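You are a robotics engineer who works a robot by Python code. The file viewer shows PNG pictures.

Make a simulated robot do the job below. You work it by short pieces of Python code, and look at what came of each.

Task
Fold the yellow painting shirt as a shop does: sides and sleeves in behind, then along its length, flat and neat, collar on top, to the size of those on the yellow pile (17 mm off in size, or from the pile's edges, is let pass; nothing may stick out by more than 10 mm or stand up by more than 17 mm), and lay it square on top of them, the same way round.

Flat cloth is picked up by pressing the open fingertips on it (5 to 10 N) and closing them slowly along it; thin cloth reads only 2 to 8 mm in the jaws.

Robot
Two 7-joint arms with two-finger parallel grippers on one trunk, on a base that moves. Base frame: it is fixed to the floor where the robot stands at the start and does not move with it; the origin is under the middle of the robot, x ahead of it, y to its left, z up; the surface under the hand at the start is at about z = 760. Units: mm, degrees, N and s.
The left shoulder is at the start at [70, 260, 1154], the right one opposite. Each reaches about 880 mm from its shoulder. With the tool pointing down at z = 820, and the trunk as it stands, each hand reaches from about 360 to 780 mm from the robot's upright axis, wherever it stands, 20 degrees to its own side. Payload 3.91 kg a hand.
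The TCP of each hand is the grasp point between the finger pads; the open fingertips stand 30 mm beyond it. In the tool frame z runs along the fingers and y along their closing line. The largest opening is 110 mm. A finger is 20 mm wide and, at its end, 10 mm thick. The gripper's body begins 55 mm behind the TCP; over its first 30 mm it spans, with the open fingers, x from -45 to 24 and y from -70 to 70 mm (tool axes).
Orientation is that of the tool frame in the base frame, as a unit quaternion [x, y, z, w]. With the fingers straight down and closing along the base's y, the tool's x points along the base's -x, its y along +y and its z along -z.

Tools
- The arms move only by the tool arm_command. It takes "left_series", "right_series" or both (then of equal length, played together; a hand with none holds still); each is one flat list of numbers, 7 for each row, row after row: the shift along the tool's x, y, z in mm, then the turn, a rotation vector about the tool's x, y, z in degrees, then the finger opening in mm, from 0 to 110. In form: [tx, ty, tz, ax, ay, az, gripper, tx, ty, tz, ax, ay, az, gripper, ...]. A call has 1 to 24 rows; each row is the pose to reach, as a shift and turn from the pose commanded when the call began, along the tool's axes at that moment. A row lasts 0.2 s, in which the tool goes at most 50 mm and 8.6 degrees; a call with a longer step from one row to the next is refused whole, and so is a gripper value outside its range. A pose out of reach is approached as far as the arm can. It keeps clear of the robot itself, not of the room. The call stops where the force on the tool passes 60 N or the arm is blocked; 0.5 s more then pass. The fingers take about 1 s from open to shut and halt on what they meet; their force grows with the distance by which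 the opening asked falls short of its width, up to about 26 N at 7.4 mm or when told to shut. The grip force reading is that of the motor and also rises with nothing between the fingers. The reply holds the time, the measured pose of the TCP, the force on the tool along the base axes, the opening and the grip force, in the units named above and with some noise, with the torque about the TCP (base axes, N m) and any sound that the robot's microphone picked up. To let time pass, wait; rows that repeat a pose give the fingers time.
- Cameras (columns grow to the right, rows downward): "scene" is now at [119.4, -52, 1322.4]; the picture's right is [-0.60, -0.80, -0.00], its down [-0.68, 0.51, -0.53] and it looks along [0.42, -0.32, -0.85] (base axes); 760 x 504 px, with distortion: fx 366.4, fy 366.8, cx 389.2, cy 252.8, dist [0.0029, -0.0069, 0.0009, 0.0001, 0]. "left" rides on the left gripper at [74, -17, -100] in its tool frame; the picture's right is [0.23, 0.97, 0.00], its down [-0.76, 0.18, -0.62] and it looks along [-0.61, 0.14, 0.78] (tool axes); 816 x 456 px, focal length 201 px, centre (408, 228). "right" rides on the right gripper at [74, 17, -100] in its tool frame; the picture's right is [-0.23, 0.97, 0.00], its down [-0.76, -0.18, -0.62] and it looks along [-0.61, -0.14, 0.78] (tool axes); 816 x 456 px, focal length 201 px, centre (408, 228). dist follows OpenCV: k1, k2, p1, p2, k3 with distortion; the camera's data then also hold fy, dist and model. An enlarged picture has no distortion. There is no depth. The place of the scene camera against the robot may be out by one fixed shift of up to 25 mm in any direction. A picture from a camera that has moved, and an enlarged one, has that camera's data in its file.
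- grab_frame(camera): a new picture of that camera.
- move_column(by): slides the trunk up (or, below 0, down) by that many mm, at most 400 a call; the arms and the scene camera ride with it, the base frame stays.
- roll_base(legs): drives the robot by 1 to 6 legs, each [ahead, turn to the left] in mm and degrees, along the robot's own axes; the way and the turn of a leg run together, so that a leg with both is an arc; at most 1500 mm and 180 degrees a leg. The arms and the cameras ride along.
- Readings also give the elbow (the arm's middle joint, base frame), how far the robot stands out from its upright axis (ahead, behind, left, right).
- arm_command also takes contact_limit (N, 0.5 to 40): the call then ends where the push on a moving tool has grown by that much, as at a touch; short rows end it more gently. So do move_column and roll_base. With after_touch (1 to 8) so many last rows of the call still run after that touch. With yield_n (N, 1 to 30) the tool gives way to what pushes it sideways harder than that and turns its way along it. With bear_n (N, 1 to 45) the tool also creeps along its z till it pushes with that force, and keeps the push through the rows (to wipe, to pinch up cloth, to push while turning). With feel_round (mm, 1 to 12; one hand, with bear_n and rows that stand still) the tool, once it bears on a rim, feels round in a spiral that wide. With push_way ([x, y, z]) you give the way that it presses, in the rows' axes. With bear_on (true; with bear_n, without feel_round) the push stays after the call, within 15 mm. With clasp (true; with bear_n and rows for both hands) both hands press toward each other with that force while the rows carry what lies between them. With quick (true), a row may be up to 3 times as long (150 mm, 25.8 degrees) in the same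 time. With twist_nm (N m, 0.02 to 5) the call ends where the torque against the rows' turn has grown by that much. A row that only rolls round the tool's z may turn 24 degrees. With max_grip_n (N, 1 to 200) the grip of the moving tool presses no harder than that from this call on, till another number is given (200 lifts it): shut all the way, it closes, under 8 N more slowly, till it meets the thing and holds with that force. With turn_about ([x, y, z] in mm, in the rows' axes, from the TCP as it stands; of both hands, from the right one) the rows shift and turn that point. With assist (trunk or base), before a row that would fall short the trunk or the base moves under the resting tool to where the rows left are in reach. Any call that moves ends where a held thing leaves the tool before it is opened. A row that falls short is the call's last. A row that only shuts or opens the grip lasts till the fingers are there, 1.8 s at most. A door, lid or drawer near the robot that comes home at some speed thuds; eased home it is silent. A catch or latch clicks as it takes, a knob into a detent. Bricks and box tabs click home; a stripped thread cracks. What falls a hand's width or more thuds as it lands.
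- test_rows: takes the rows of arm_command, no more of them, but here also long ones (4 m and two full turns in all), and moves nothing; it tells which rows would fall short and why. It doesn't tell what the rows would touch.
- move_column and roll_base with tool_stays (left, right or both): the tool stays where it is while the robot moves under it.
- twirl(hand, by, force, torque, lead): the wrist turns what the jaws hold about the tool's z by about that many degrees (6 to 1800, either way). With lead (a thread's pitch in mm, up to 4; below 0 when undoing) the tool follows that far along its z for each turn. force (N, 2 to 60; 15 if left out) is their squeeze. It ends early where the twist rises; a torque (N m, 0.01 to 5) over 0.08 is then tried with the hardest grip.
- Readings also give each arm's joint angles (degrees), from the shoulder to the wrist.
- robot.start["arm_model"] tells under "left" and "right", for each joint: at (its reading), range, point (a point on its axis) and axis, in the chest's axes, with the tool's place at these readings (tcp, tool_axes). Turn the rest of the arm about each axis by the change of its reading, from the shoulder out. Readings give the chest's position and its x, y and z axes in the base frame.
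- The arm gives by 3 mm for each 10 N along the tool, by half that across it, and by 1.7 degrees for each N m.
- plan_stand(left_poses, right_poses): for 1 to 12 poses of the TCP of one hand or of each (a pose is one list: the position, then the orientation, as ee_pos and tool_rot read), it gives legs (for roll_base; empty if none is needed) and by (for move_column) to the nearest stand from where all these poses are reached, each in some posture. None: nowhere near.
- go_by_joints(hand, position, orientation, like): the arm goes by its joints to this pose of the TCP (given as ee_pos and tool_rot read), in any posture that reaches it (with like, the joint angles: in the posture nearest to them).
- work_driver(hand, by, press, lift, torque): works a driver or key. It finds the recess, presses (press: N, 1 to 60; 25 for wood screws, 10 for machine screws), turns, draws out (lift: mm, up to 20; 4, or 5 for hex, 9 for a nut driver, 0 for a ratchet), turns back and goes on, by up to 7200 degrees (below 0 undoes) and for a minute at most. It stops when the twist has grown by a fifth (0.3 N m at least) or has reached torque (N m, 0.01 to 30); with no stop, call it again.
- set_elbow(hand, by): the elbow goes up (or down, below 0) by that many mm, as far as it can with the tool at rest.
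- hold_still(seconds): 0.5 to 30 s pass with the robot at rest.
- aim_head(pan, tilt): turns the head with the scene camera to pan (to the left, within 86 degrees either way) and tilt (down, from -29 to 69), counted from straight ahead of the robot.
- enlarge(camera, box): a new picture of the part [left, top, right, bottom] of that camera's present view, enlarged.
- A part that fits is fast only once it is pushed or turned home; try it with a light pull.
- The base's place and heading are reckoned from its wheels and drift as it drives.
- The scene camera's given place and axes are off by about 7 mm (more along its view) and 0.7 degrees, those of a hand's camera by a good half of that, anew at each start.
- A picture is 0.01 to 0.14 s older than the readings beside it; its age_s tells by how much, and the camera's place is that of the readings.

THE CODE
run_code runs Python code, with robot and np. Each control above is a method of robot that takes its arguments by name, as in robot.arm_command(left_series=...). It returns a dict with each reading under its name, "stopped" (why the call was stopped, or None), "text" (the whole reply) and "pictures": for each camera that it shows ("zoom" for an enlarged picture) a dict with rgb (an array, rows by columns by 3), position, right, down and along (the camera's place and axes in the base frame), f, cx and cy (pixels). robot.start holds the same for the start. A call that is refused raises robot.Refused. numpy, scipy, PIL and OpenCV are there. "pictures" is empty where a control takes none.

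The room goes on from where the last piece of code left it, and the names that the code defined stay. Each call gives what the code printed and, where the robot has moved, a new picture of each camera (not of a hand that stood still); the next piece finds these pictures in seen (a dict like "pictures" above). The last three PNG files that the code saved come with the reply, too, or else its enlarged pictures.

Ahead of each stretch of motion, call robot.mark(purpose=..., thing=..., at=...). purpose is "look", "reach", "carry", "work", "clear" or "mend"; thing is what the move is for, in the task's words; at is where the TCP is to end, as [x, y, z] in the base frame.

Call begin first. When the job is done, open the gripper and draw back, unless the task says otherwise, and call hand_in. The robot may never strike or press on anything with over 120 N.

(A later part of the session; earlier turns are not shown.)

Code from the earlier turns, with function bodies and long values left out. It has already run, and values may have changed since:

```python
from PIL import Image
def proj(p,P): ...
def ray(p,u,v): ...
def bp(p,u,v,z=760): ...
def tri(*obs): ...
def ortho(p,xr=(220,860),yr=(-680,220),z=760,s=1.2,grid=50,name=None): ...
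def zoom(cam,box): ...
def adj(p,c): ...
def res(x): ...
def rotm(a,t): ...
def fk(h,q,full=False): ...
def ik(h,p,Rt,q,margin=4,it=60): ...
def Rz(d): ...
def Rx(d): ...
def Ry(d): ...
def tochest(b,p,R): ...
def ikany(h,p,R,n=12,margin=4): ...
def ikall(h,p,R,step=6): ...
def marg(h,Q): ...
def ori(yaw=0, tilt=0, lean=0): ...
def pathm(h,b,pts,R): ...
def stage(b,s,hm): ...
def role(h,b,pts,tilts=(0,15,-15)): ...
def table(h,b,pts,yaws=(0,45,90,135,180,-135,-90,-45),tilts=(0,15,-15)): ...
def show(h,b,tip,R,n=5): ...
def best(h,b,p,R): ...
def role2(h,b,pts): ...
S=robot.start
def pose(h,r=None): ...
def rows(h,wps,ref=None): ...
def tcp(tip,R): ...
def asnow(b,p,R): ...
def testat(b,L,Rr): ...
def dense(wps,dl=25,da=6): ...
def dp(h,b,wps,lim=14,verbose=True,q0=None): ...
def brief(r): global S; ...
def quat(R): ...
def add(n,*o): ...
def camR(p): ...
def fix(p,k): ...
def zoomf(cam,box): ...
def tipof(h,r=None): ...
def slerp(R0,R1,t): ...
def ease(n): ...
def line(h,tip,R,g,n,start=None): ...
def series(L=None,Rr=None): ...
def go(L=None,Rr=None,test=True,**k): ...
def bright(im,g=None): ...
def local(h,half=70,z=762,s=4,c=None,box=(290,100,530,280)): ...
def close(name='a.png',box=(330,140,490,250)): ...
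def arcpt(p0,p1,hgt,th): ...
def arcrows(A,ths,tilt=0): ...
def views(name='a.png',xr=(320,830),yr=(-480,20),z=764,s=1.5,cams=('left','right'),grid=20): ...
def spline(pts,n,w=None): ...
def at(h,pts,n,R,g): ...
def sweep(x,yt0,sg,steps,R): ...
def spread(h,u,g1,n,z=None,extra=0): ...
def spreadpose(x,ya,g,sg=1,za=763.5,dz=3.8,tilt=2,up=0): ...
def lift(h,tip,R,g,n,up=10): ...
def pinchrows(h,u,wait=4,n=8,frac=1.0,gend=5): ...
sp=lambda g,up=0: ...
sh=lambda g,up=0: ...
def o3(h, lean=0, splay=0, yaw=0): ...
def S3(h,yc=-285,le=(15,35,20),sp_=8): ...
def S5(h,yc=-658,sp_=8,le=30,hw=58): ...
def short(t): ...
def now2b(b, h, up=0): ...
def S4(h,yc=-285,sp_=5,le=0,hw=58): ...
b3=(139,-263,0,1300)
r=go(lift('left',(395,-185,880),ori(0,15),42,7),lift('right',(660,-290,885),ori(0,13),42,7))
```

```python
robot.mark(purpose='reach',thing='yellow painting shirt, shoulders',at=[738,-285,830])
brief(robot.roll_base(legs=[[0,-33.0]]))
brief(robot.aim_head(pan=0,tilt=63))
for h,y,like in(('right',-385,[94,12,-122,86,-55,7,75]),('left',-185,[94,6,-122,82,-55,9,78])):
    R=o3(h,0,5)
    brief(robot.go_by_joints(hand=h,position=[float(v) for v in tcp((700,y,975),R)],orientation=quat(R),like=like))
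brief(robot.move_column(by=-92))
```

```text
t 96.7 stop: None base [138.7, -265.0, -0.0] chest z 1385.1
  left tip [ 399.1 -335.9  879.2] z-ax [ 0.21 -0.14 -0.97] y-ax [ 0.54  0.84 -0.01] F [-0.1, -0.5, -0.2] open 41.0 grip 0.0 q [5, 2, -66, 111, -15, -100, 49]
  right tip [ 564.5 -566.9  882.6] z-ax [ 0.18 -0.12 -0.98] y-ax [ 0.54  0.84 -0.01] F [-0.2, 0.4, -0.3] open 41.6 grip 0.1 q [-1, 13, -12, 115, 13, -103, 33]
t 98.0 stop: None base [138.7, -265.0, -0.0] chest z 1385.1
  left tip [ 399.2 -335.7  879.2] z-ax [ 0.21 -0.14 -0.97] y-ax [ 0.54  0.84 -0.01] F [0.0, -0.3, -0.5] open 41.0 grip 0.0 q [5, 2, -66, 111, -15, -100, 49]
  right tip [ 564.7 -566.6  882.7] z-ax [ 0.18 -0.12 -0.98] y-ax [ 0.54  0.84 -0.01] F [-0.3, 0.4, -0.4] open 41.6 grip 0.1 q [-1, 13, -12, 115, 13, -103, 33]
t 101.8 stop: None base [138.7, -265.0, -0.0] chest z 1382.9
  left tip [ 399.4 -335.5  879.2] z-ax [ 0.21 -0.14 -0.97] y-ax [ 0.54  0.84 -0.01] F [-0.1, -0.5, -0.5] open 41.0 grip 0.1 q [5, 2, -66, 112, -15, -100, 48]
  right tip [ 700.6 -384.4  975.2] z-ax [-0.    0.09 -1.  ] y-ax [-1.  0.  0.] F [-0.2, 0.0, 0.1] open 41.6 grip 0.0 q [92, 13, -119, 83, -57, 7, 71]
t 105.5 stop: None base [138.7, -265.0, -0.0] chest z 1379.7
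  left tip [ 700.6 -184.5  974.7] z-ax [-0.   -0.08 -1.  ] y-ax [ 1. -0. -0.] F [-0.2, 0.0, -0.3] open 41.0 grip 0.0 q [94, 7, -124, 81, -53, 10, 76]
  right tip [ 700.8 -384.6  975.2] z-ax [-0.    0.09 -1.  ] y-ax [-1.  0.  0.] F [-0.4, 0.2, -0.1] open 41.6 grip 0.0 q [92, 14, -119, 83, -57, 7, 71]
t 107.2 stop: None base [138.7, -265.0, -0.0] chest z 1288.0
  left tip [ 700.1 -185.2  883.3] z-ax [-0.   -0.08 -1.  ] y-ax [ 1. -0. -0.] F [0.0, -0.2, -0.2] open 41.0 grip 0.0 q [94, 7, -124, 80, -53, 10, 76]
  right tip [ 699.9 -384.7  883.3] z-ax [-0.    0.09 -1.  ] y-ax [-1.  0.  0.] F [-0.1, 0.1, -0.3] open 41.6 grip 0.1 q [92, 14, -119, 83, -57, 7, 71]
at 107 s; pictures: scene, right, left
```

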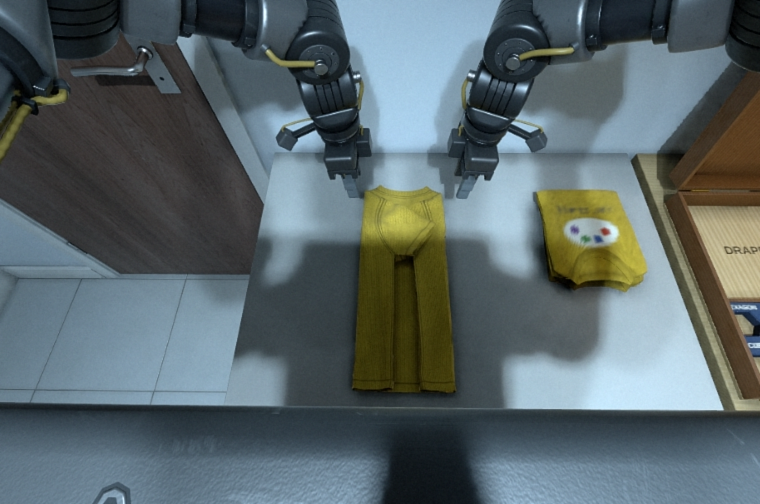

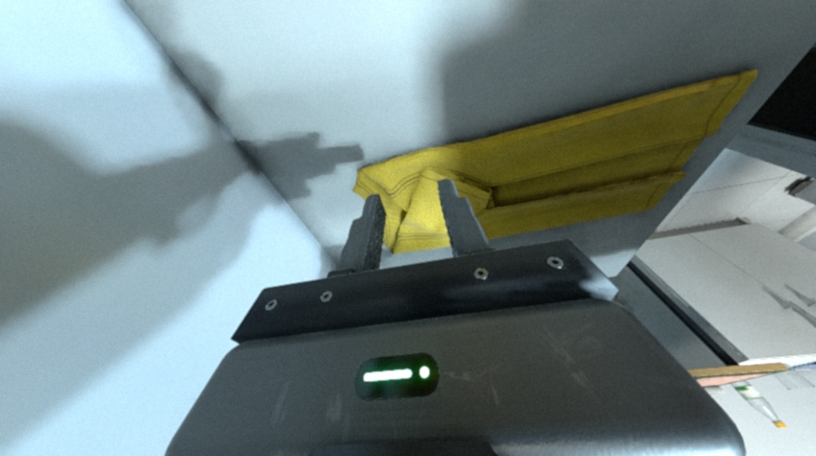

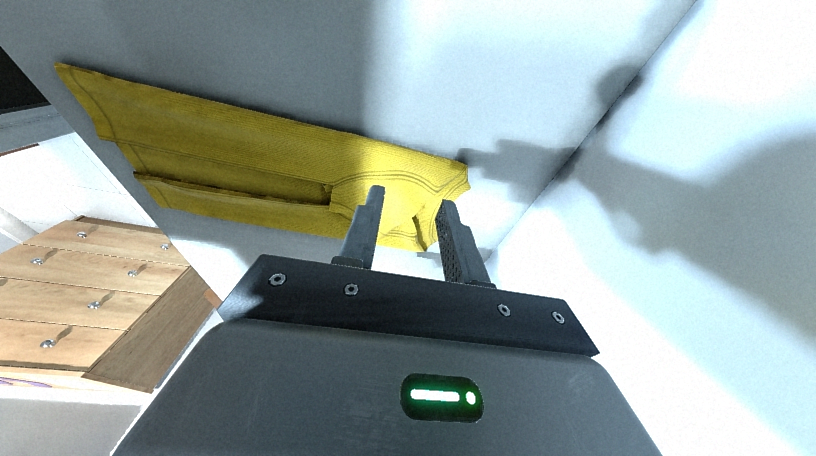

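```python
P5=dict(seen)
ps=zoomf('scene',[300,150,680,410]); Image.fromarray(bright(ortho(ps,xr=(290,830),yr=(-800,-140),z=766,s=1.7,grid=20))).save('a.png')
pl5=zoomf('left',[300,100,520,270]); pr5=zoomf('right',[310,110,530,270])
Image.fromarray(np.hstack([bright(ortho(p,xr=(660,820),yr=(-400,-170),z=766,s=2.8,grid=20)) for p in(pl5,pr5)])).save('b.png')
b3=(138.7,-265,0,1288)
print(short(testat(b3,S3('left',le=(0,0,0),sp_=5),S3('right',le=(0,0,0),sp_=5))))
print(short(testat(b3,S4('left'),S4('right'))))
print(short(testat(b3,S4('left',hw=30,sp_=0),S4('right',hw=30,sp_=0))))
```

```text
every row is in reach
every row is in reach
left hand would fall short: row 1, 2 (row 1: the arm would meet the other arm; short by 24.0 mm and 1.0 degrees | right hand would fall short: row 1, 2 (row 1: the arm would meet the other arm; short by 36.0 mm and 1.0 degrees
at 107 s; pictures: scene, a.png, b.png
```

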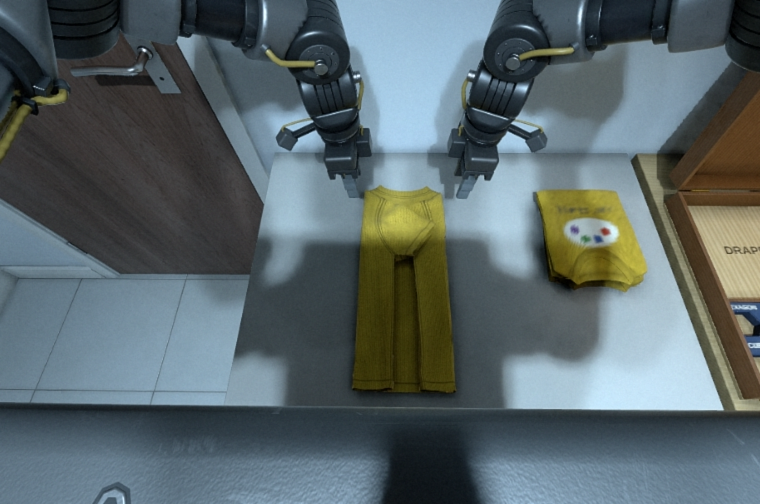

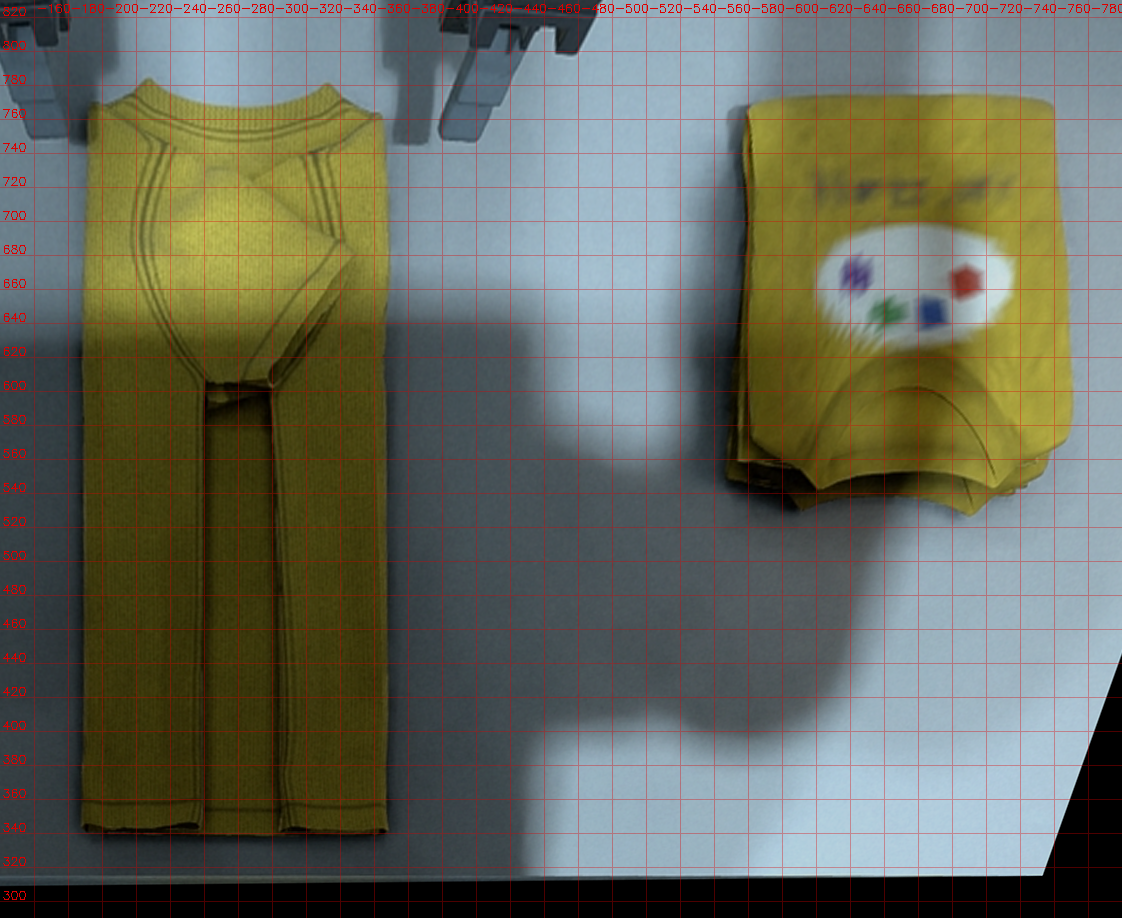

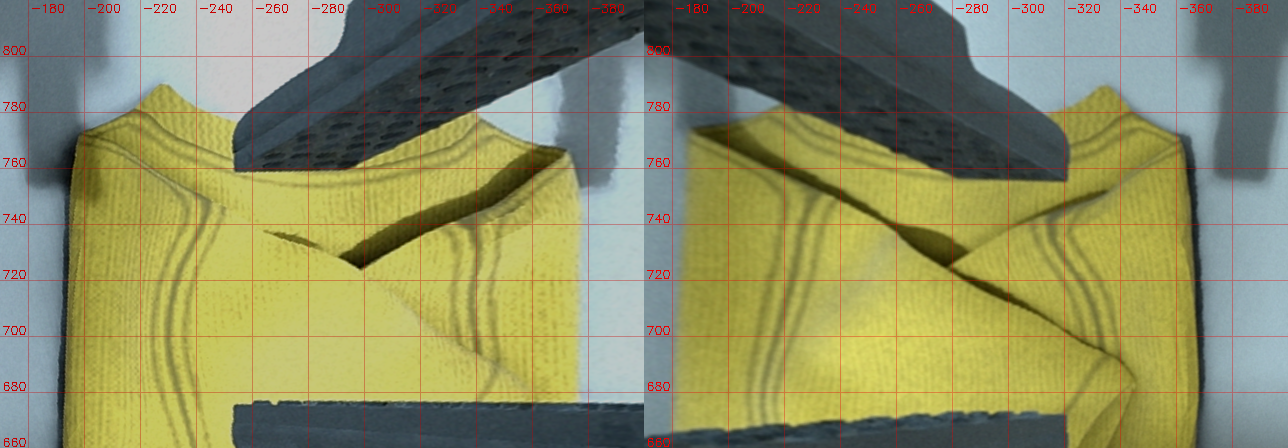

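```python
robot.mark(purpose='reach',thing='yellow painting shirt, shoulders',at=[734,-280,798])
RL=o3('left',0,3);RR_=o3('right',0,3)
go(line('left',(734,-212,786),RL,37,6),line('right',(733,-348,786),RR_,37,6))
Image.fromarray(np.hstack([local('left',z=769)[:560,:560],local('right',z=769)[:560,:560]])).save('a.png')
ps=zoomf('scene',[330,140,480,240]); Image.fromarray(bright(ps['rgb'])).save('b.png')
```

```text
t 108.8 stop: None base [138.7, -265.0, -0.0] chest z 1288.1
  left tip [ 735.2 -212.1  785.9] z-ax [ 0.01 -0.06 -1.  ] y-ax [1.   0.   0.01] F [-0.5, -0.4, -0.2] open 38.0 grip 0.0 q [80, -5, -126, 51, -52, 14, 64]
  right tip [ 733.8 -348.   785. ] z-ax [ 0.    0.05 -1.  ] y-ax [-1.  0. -0.] F [0.0, 0.1, 0.0] open 38.6 grip 0.0 q [80, 0, -124, 55, -53, 11, 62]
["left joints allow a turn about the tool's z of: [250.0, -250.0]", "right joints allow a turn about the tool's z of: [290.0, -250.0]"]
at 109 s; pictures: scene, right, left, a.png, b.png
```

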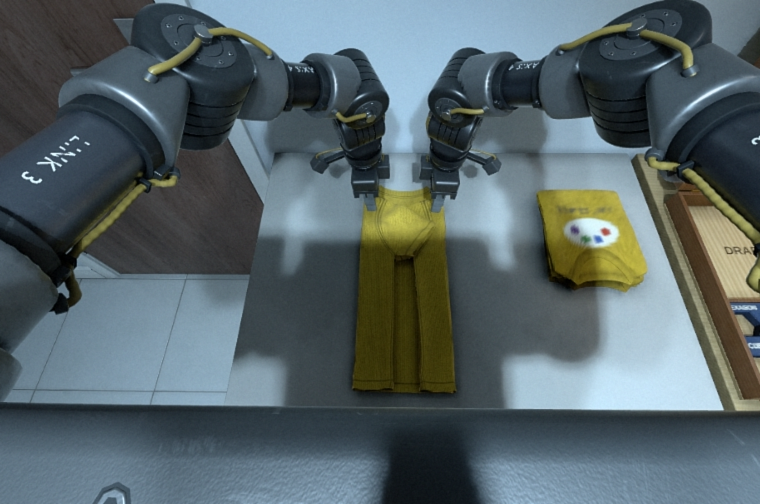

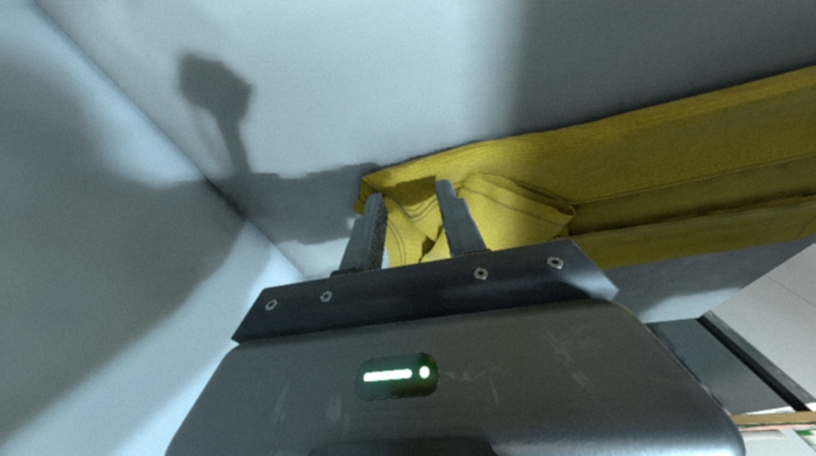

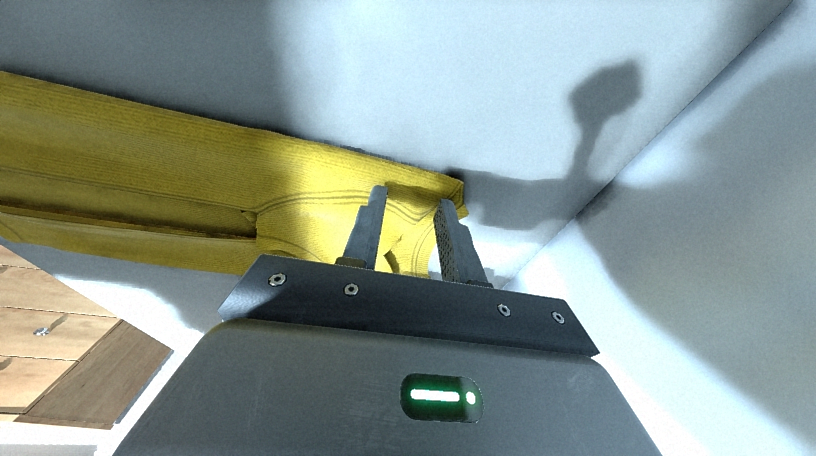

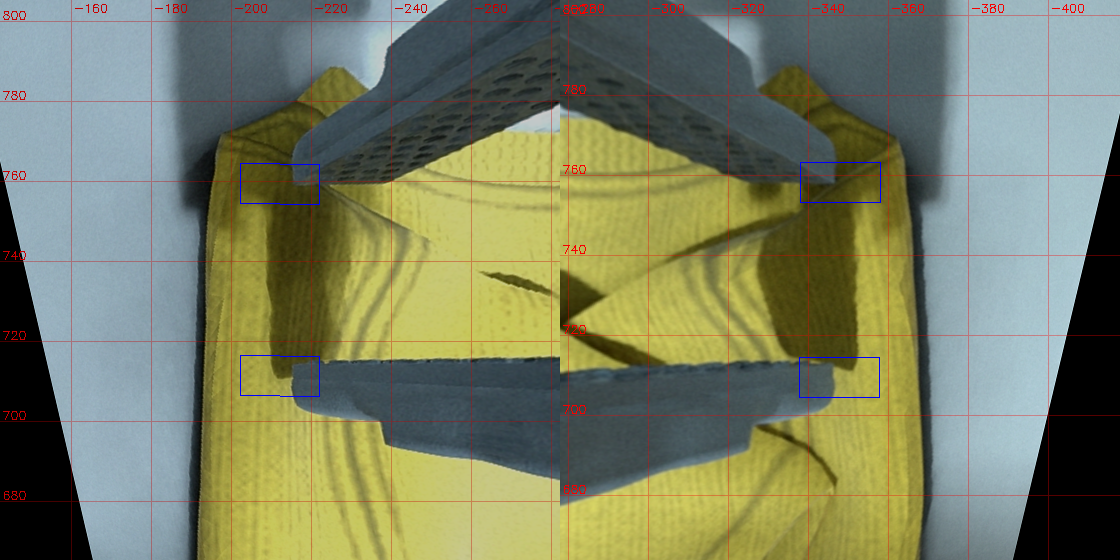

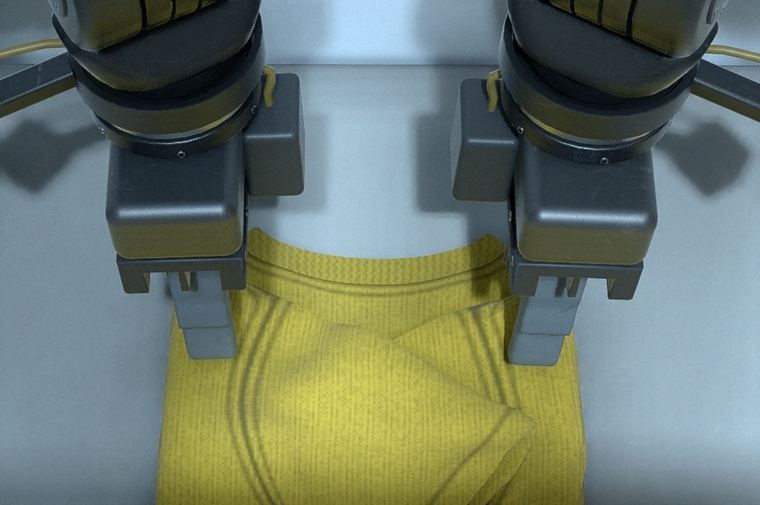

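```python
go(line('left',(731,-213,766.5),RL,38,3),line('right',(730,-347.5,766.5),RR_,38.6,3))
robot.mark(purpose='work',thing='pinch both shoulders',at=[716,-280,795])
def pinchrows(h,u,wait=4,n=7,gend=8,glast=13,frac=1.05):
    t=tipof(h);R=pose(h)[1];u=np.array(u,float);g0=S[h+'_opening']
    gs=list(np.linspace(g0,glast,n)[1:])+[0,0,0]
    sh=[min((g0-gend)/2,(g0-g)/2+1.0)*frac for g in gs]
    return [(t,R,g0)]*wait+[(t+u*s_,R,float(g)) for g,s_ in zip(gs,sh)]
go(pinchrows('left',(-1,0,0)),pinchrows('right',(-1,0,0)),test=False,bear_n=8); close()
ps=zoomf('scene',[330,150,480,250]); Image.fromarray(bright(ps['rgb'])).save('b.png')
```

```text
t 109.9 stop: None base [138.7, -265.0, -0.0] chest z 1288.1
  left tip [ 730.1 -213.   766.7] z-ax [ 0.   -0.05 -1.  ] y-ax [1. 0. 0.] F [0.0, 0.2, 1.2] open 37.8 grip 0.0 q [77, -6, -127, 47, -52, 14, 62]
  right tip [ 729.7 -348.1  767.3] z-ax [-0.    0.05 -1.  ] y-ax [-1.   -0.01  0.  ] F [-0.3, 0.3, 0.3] open 38.6 grip 0.1 q [78, -1, -125, 52, -52, 12, 60]
["left joints allow a turn about the tool's z of: [250.0, -240.0]", "right joints allow a turn about the tool's z of: [280.0, -250.0]"]
t 112.9 stop: None base [138.7, -265.0, -0.0] chest z 1288.1
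  left tip [ 715.5 -213.6  764.6] z-ax [ 0.   -0.06 -1.  ] y-ax [ 1.  0. -0.] F [1.5, -0.8, 7.8] open 3.6 grip 26.2 q [77, -4, -125, 53, -52, 11, 64]
  right tip [ 714.3 -347.7  764.5] z-ax [ 0.    0.05 -1.  ] y-ax [-1. -0. -0.] F [0.9, -0.6, 8.9] open 3.0 grip 26.0 q [78, 1, -124, 57, -52, 8, 63]
["left joints allow a turn about the tool's z of: [250.0, -240.0]", "right joints allow a turn about the tool's z of: [270.0, -250.0]"]
at 113 s; pictures: scene, right, left, a.png, b.png
```

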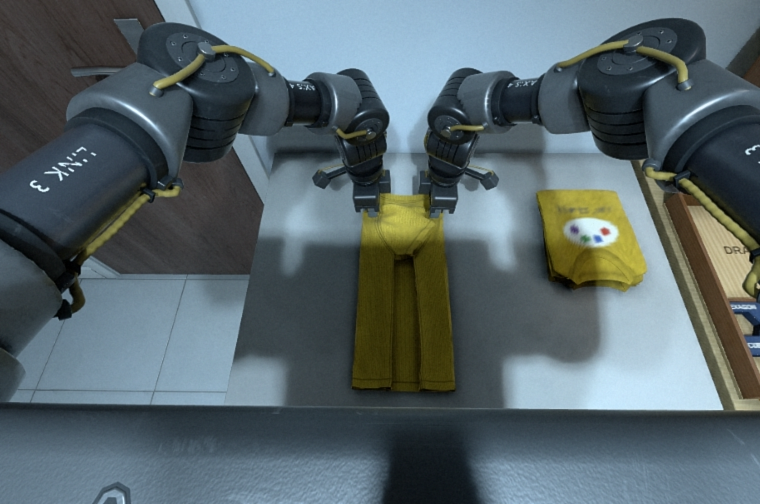

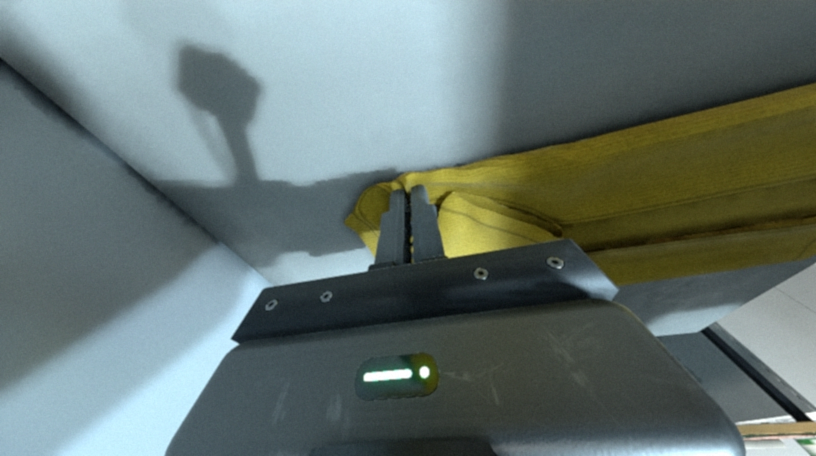

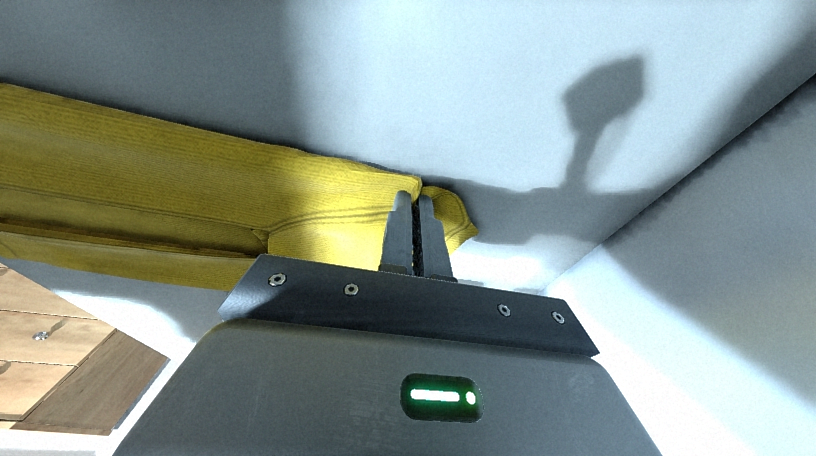

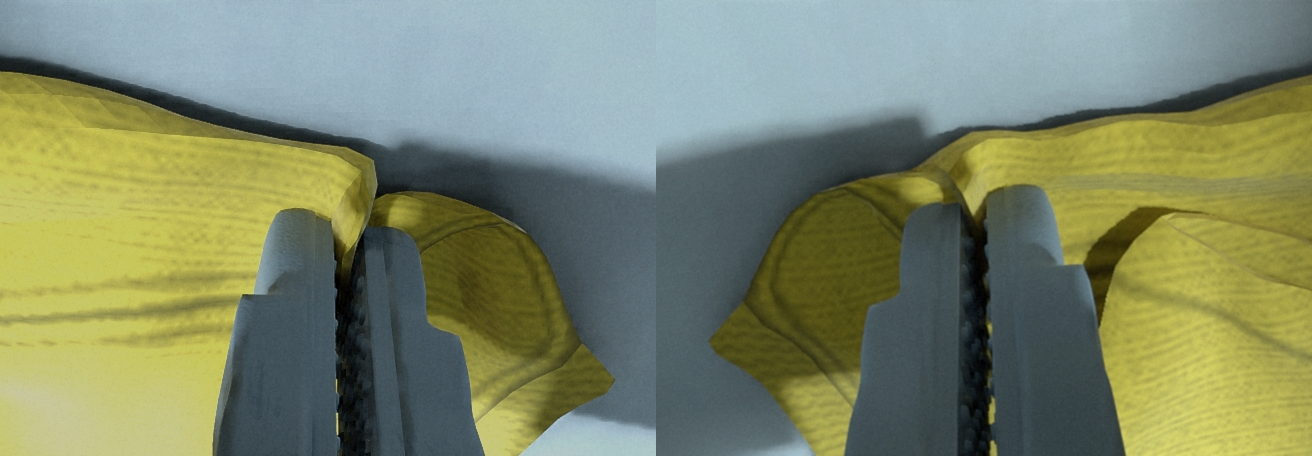

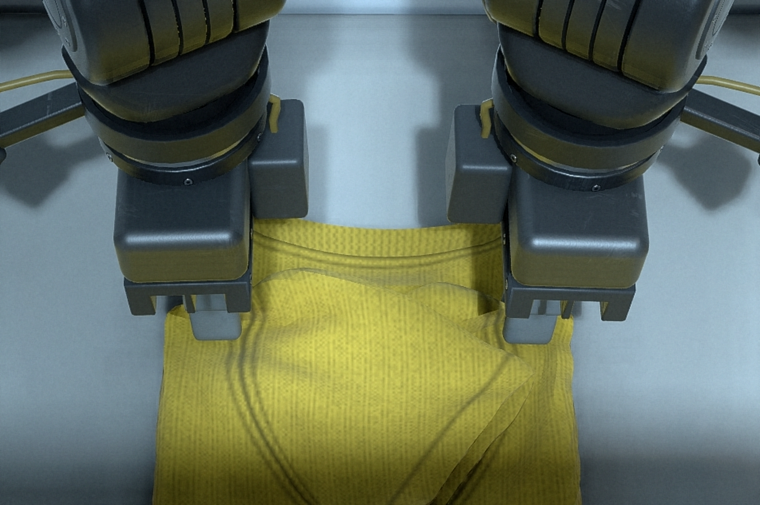

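```python
robot.mark(purpose='work',thing='fold the shirt along its length',at=[410,-280,815])
YL,YR=-213.5,-347.5
def both(path,n,g=0,RL=RL,RR=RR_,yl=None,yr=None):
    pts=spline([(x,0,z) for x,z in path],n)
    return [((p[0],yl or YL,p[2]),RL,g) for p in pts],[((p[0],yr or YR,p[2]),RR,g) for p in pts]
go(*both([(715,763.5),(707,788),(686,822),(664,848)],7)); close()
ps=zoomf('scene',[320,150,490,290]); Image.fromarray(bright(ps['rgb'])).save('b.png')
```

```text
t 114.7 stop: None base [138.7, -265.0, -0.0] chest z 1288.0
  left tip [ 663.2 -213.4  844.7] z-ax [-0.   -0.05 -1.  ] y-ax [ 1.  0. -0.] F [-0.2, -0.3, 0.3] open 3.6 grip 25.8 q [86, 4, -117, 81, -60, 1, 78]
  right tip [ 663.7 -347.3  844.5] z-ax [-0.01  0.06 -1.  ] y-ax [-1.   -0.    0.01] F [0.0, 0.2, -0.1] open 2.8 grip 26.1 q [86, 9, -116, 84, -60, 0, 75]
["left joints allow a turn about the tool's z of: [260.0, -100.0]", "right joints allow a turn about the tool's z of: [100.0, -260.0]"]
at 115 s; pictures: scene, right, left, a.png, b.png
```

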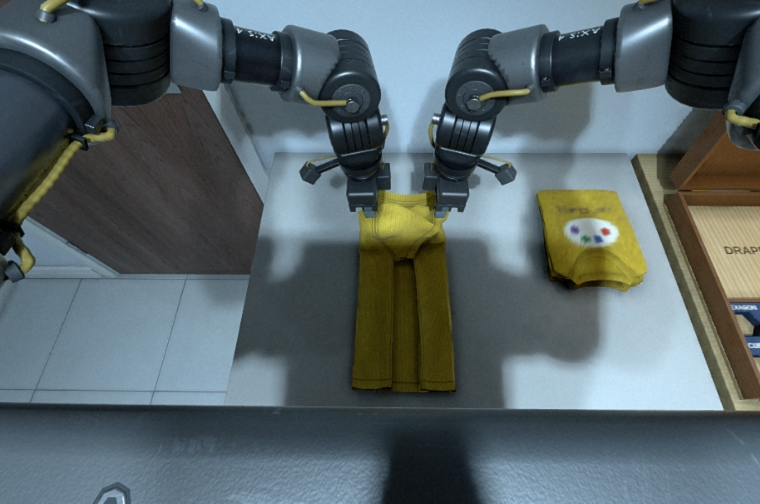

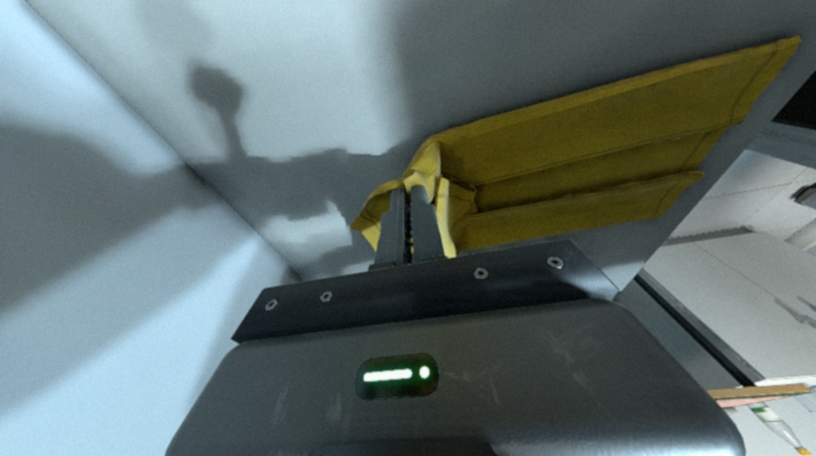

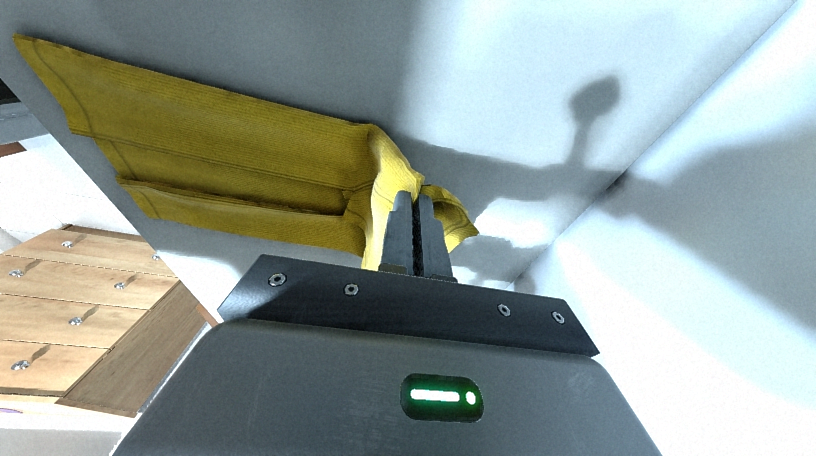

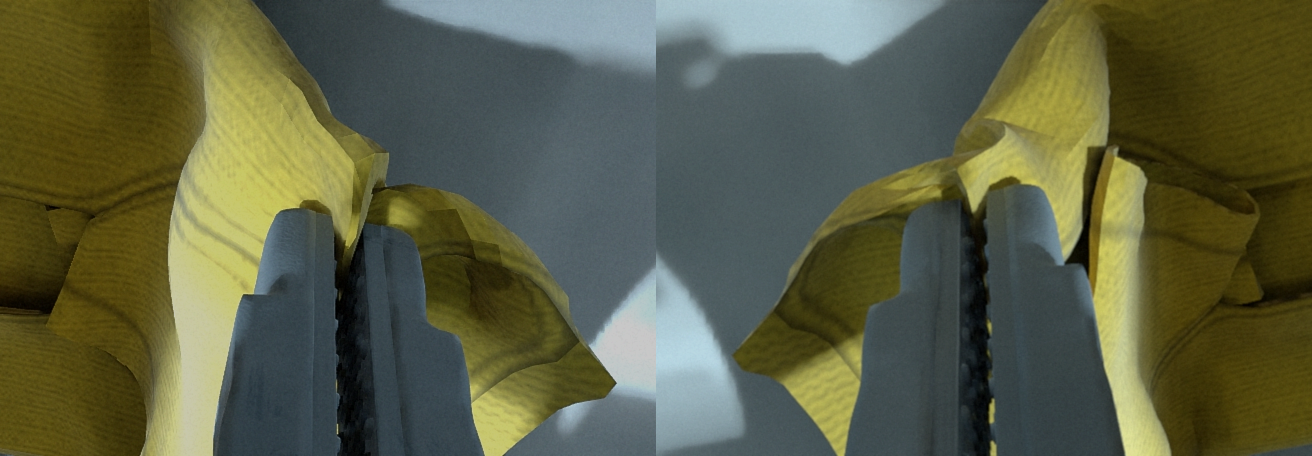

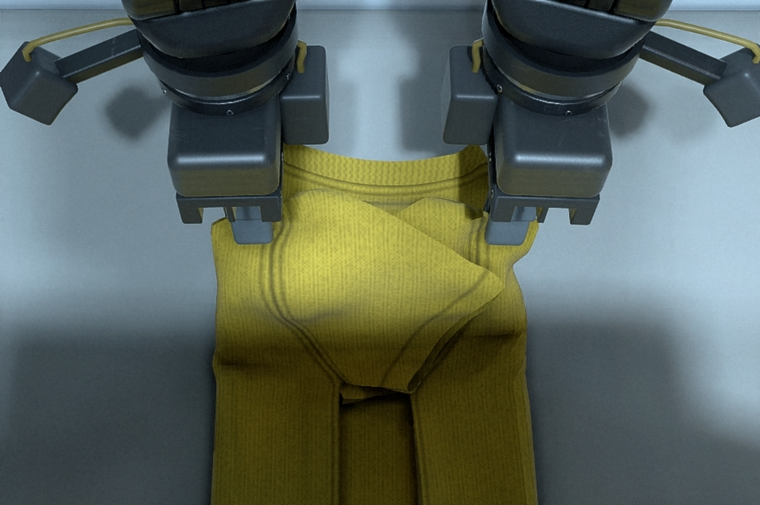

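```python
go(*both([(664,845),(625,882),(585,906),(550,909),(520,888)],9))
ps=zoomf('scene',[300,170,510,400]); Image.fromarray(bright(ps['rgb'])).save('b.png')
close(box=(290,70,530,260))
```

```text
t 117.4 stop: None base [138.7, -265.0, -0.0] chest z 1286.5
  left tip [ 520.  -213.5  888.1] z-ax [-0.   -0.05 -1.  ] y-ax [ 1. -0. -0.] F [-0.1, -0.2, -0.2] open 3.6 grip 26.0 q [90, 6, -114, 117, -66, -12, 108]
  right tip [ 519.5 -347.9  887.5] z-ax [ 0.    0.06 -1.  ] y-ax [-1. -0. -0.] F [0.0, 0.6, -0.2] open 2.8 grip 26.1 q [89, 11, -114, 120, -66, -13, 106]
["left joints allow a turn about the tool's z of: [280.0, -60.0]", "right joints allow a turn about the tool's z of: [60.0, -280.0]"]
at 118 s; pictures: scene, right, left, b.png, a.png
```

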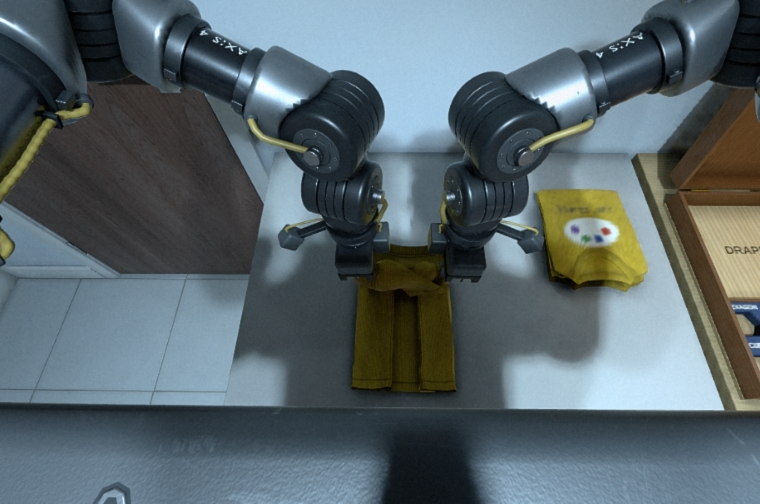

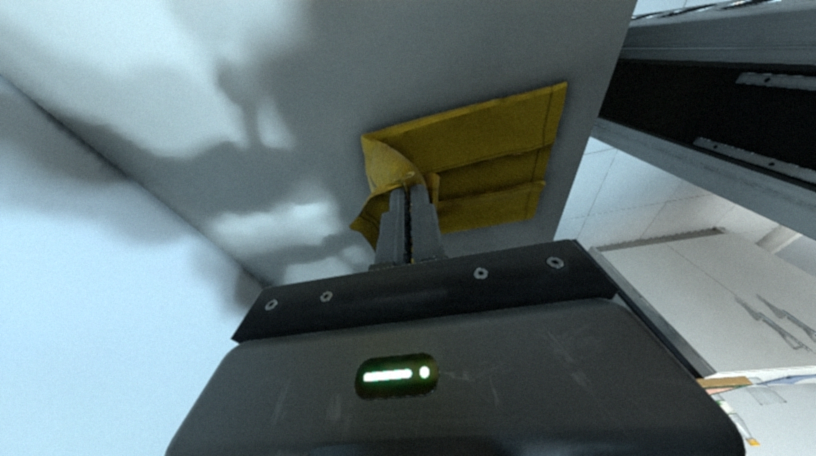

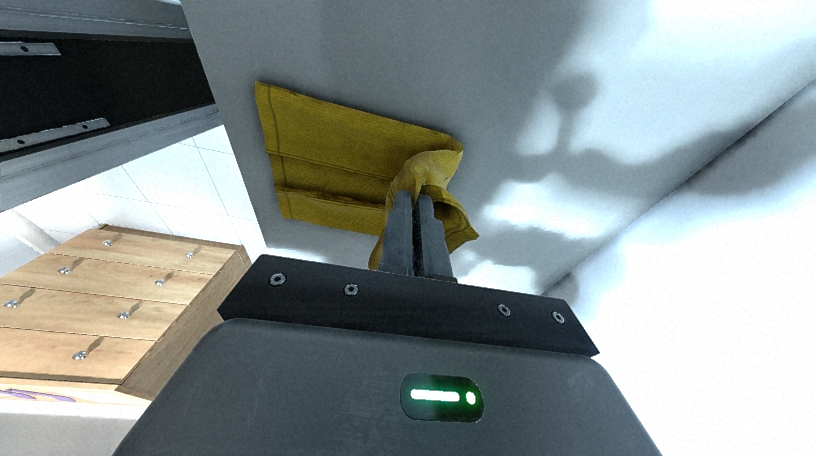

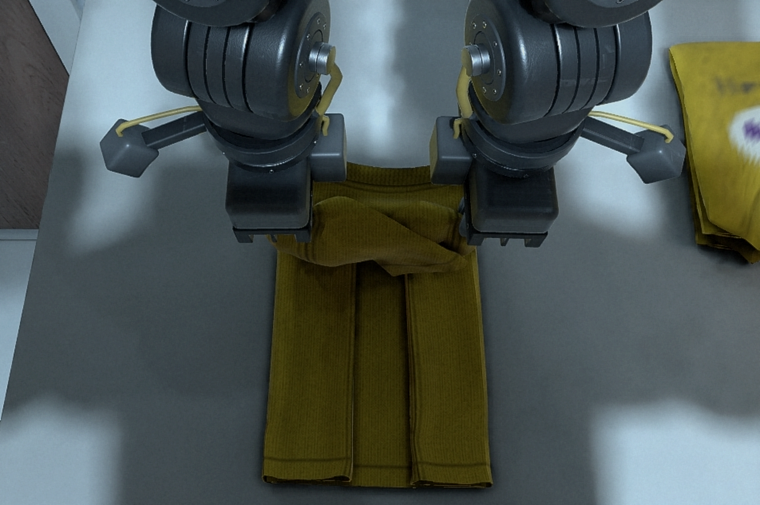

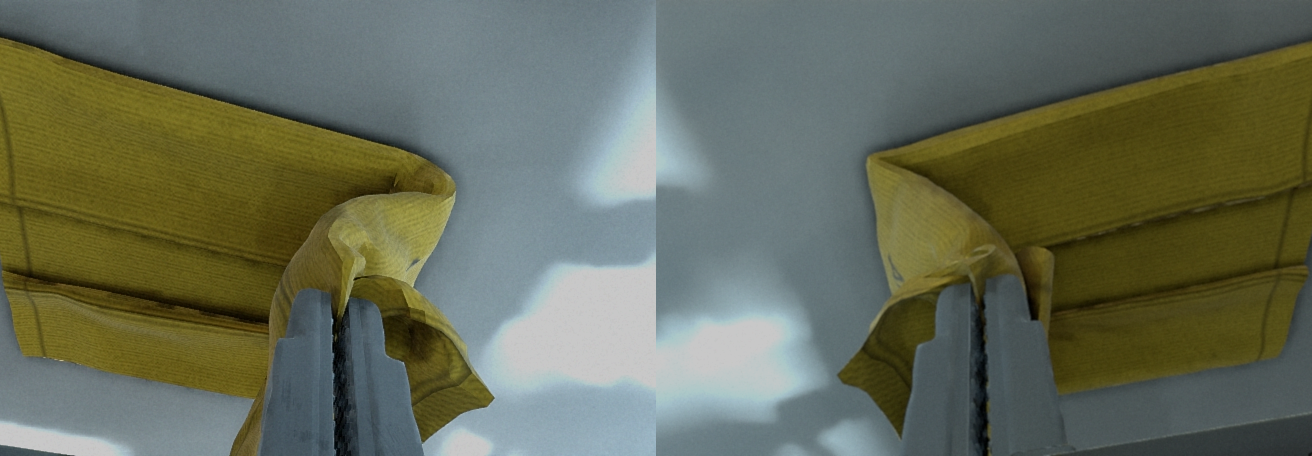

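```python
pl_=fix(seen['left'],'left'); pr_=fix(seen['right'],'right')
print(bp(pl_,463,148,770).round(1),bp(pl_,255,81,767).round(1),bp(pr_,361,133,770).round(1),bp(pr_,568,82,767).round(1))
ims=[bright(ortho(zoomf(h,bx),xr=(320,620),yr=(-400,-160),z=768,s=2.6,grid=20)) for h,bx in(('left',[230,60,500,260]),('right',[330,60,600,260]))]
Image.fromarray(np.hstack(ims)).save('a.png')
```

```text
[ 578.4 -203.1  770. ] [ 350.3 -189.8  767. ] [ 568.9 -369.6  770. ] [ 347.2 -366.2  767. ]
at 118 s; pictures: a.png
```

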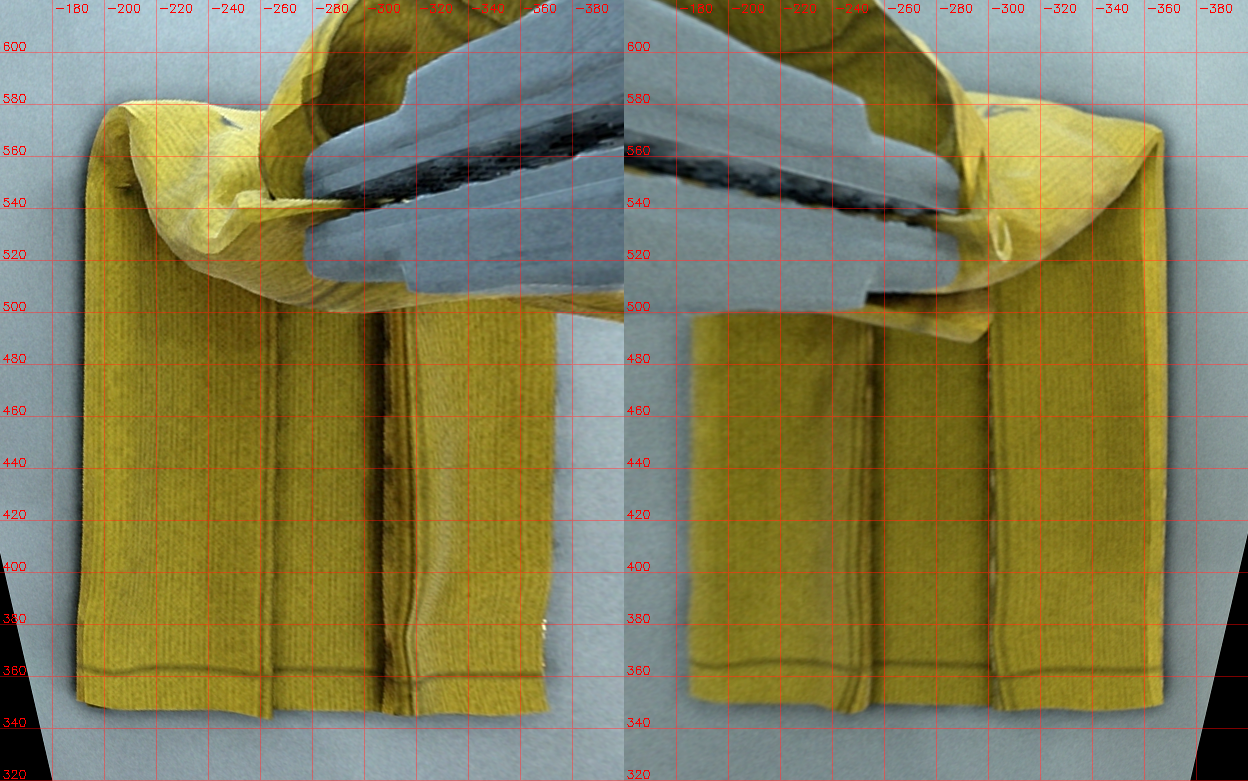

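```python
go(*both([(520,888),(490,870),(457,837),(434,808),(424,797)],9,yl=-212,yr=-346))
def packet(name='a.png',xr=(300,620),yr=(-400,-160),z=775):
    ims=[bright(ortho(zoomf(h,bx),xr=xr,yr=yr,z=z,s=2.6,grid=20)) for h,bx in(('left',[270,90,640,300]),('right',[180,90,550,300]))]
    Image.fromarray(np.hstack(ims)).save(name)
packet()
ps=zoomf('scene',[300,230,510,410]); Image.fromarray(bright(ps['rgb'])).save('b.png')
```

```text
t 120.2 stop: None base [138.7, -265.0, -0.0] chest z 1287.6
  left tip [ 424.1 -212.6  796.2] z-ax [-0.   -0.05 -1.  ] y-ax [ 1. -0. -0.] F [-0.2, -0.2, -0.2] open 3.6 grip 26.3 q [75, 0, -122, 119, -65, -30, 116]
  right tip [ 424.3 -345.2  797. ] z-ax [ 0.    0.05 -1.  ] y-ax [-1.    0.01  0.  ] F [0.2, 0.5, 0.2] open 2.8 grip 26.6 q [75, 4, -122, 122, -66, -32, 116]
["left joints allow a turn about the tool's z of: [290.0, -50.0]", "right joints allow a turn about the tool's z of: [60.0, -290.0]"]
at 120 s; pictures: scene, right, left, a.png, b.png
```

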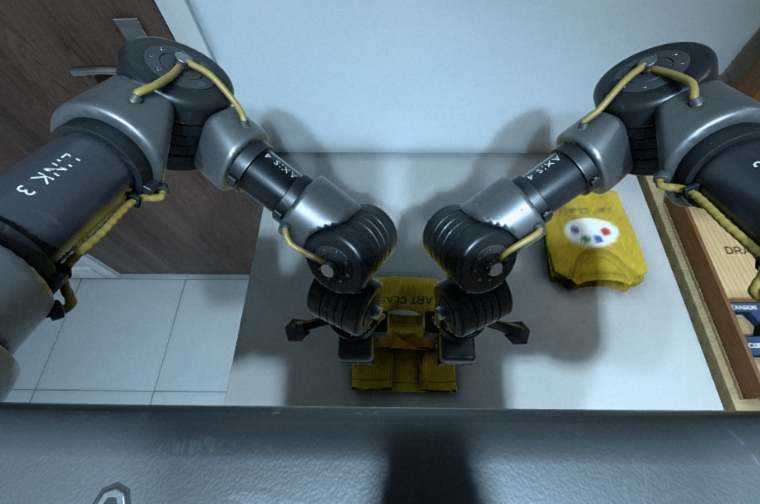

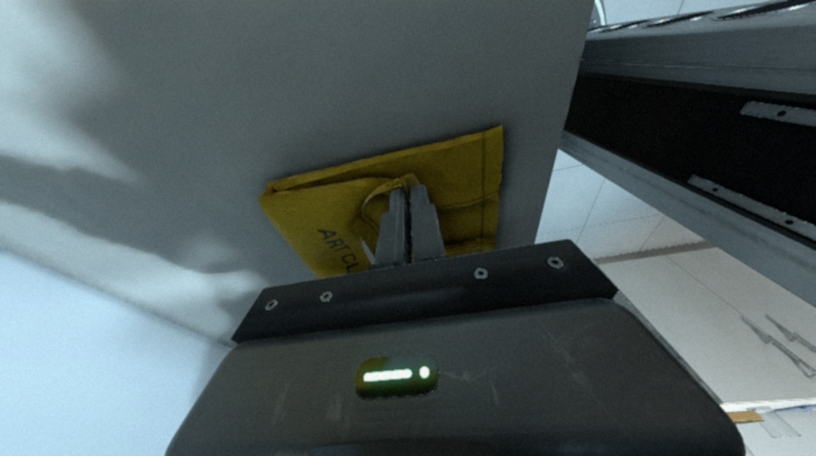

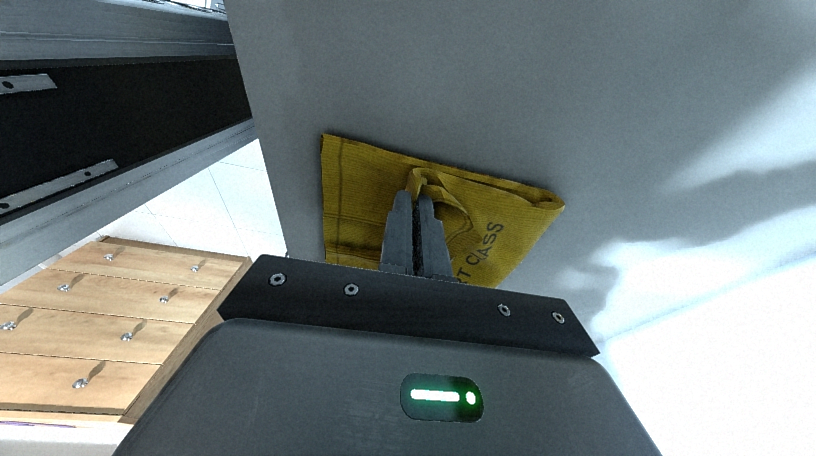

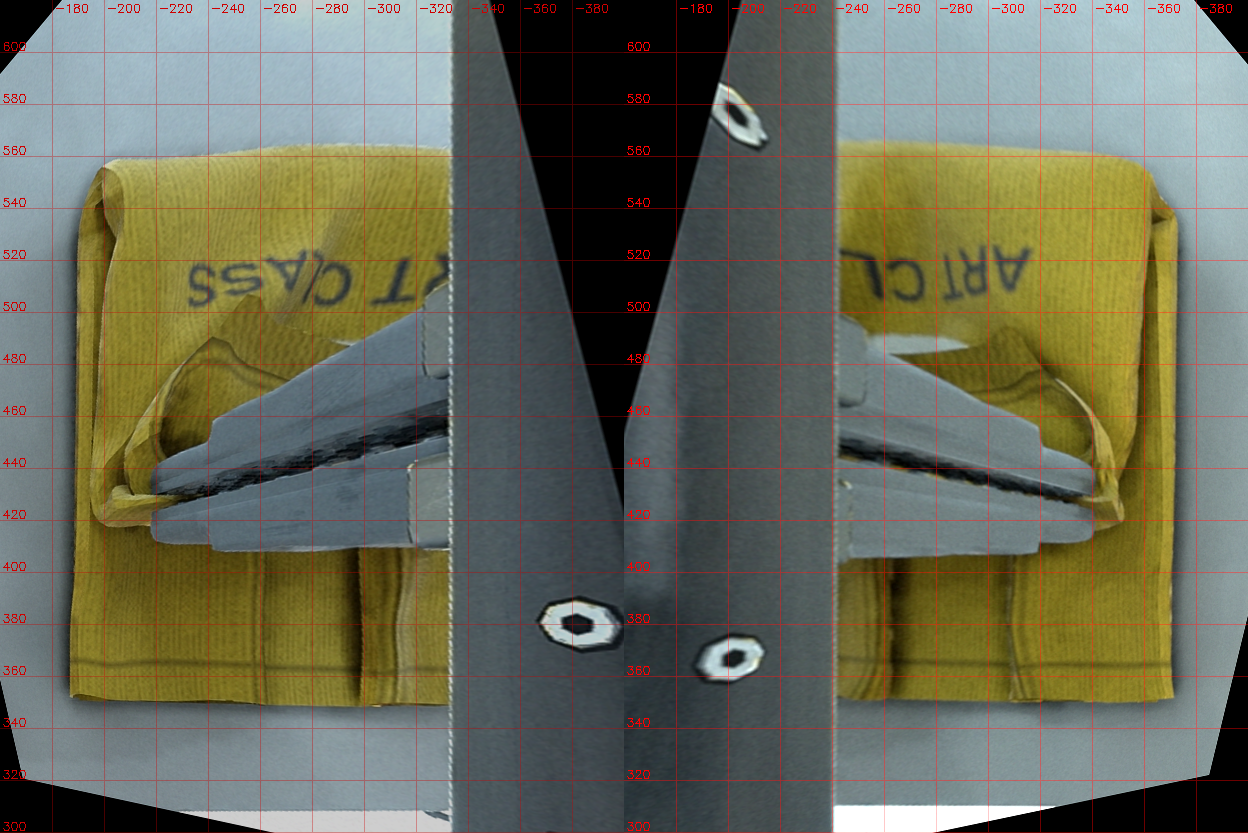

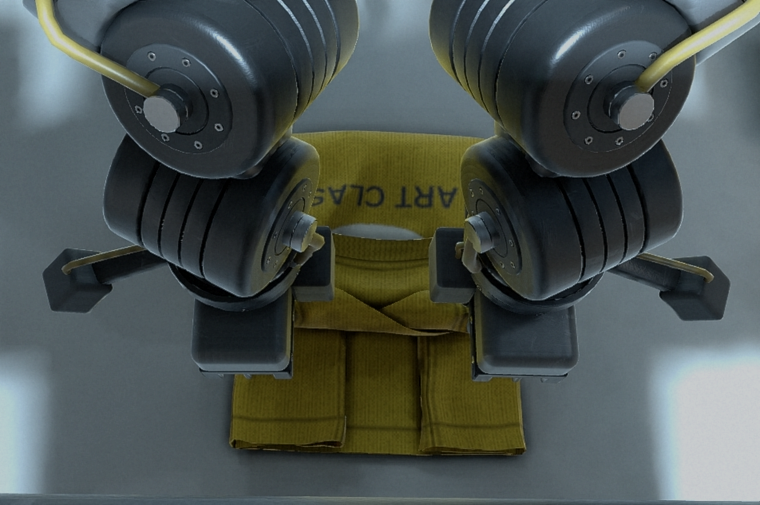

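```python
a=bright(zoom('left',[385,160,485,245])['rgb']); c=bright(zoom('right',[345,160,445,245])['rgb'])
Image.fromarray(a).save('a.png'); Image.fromarray(c).save('b.png')
Image.fromarray(bright(zoom('scene',[355,300,455,370])['rgb'])).save('c.png')
```

```text
at 120 s; pictures: a.png, b.png, c.png
```

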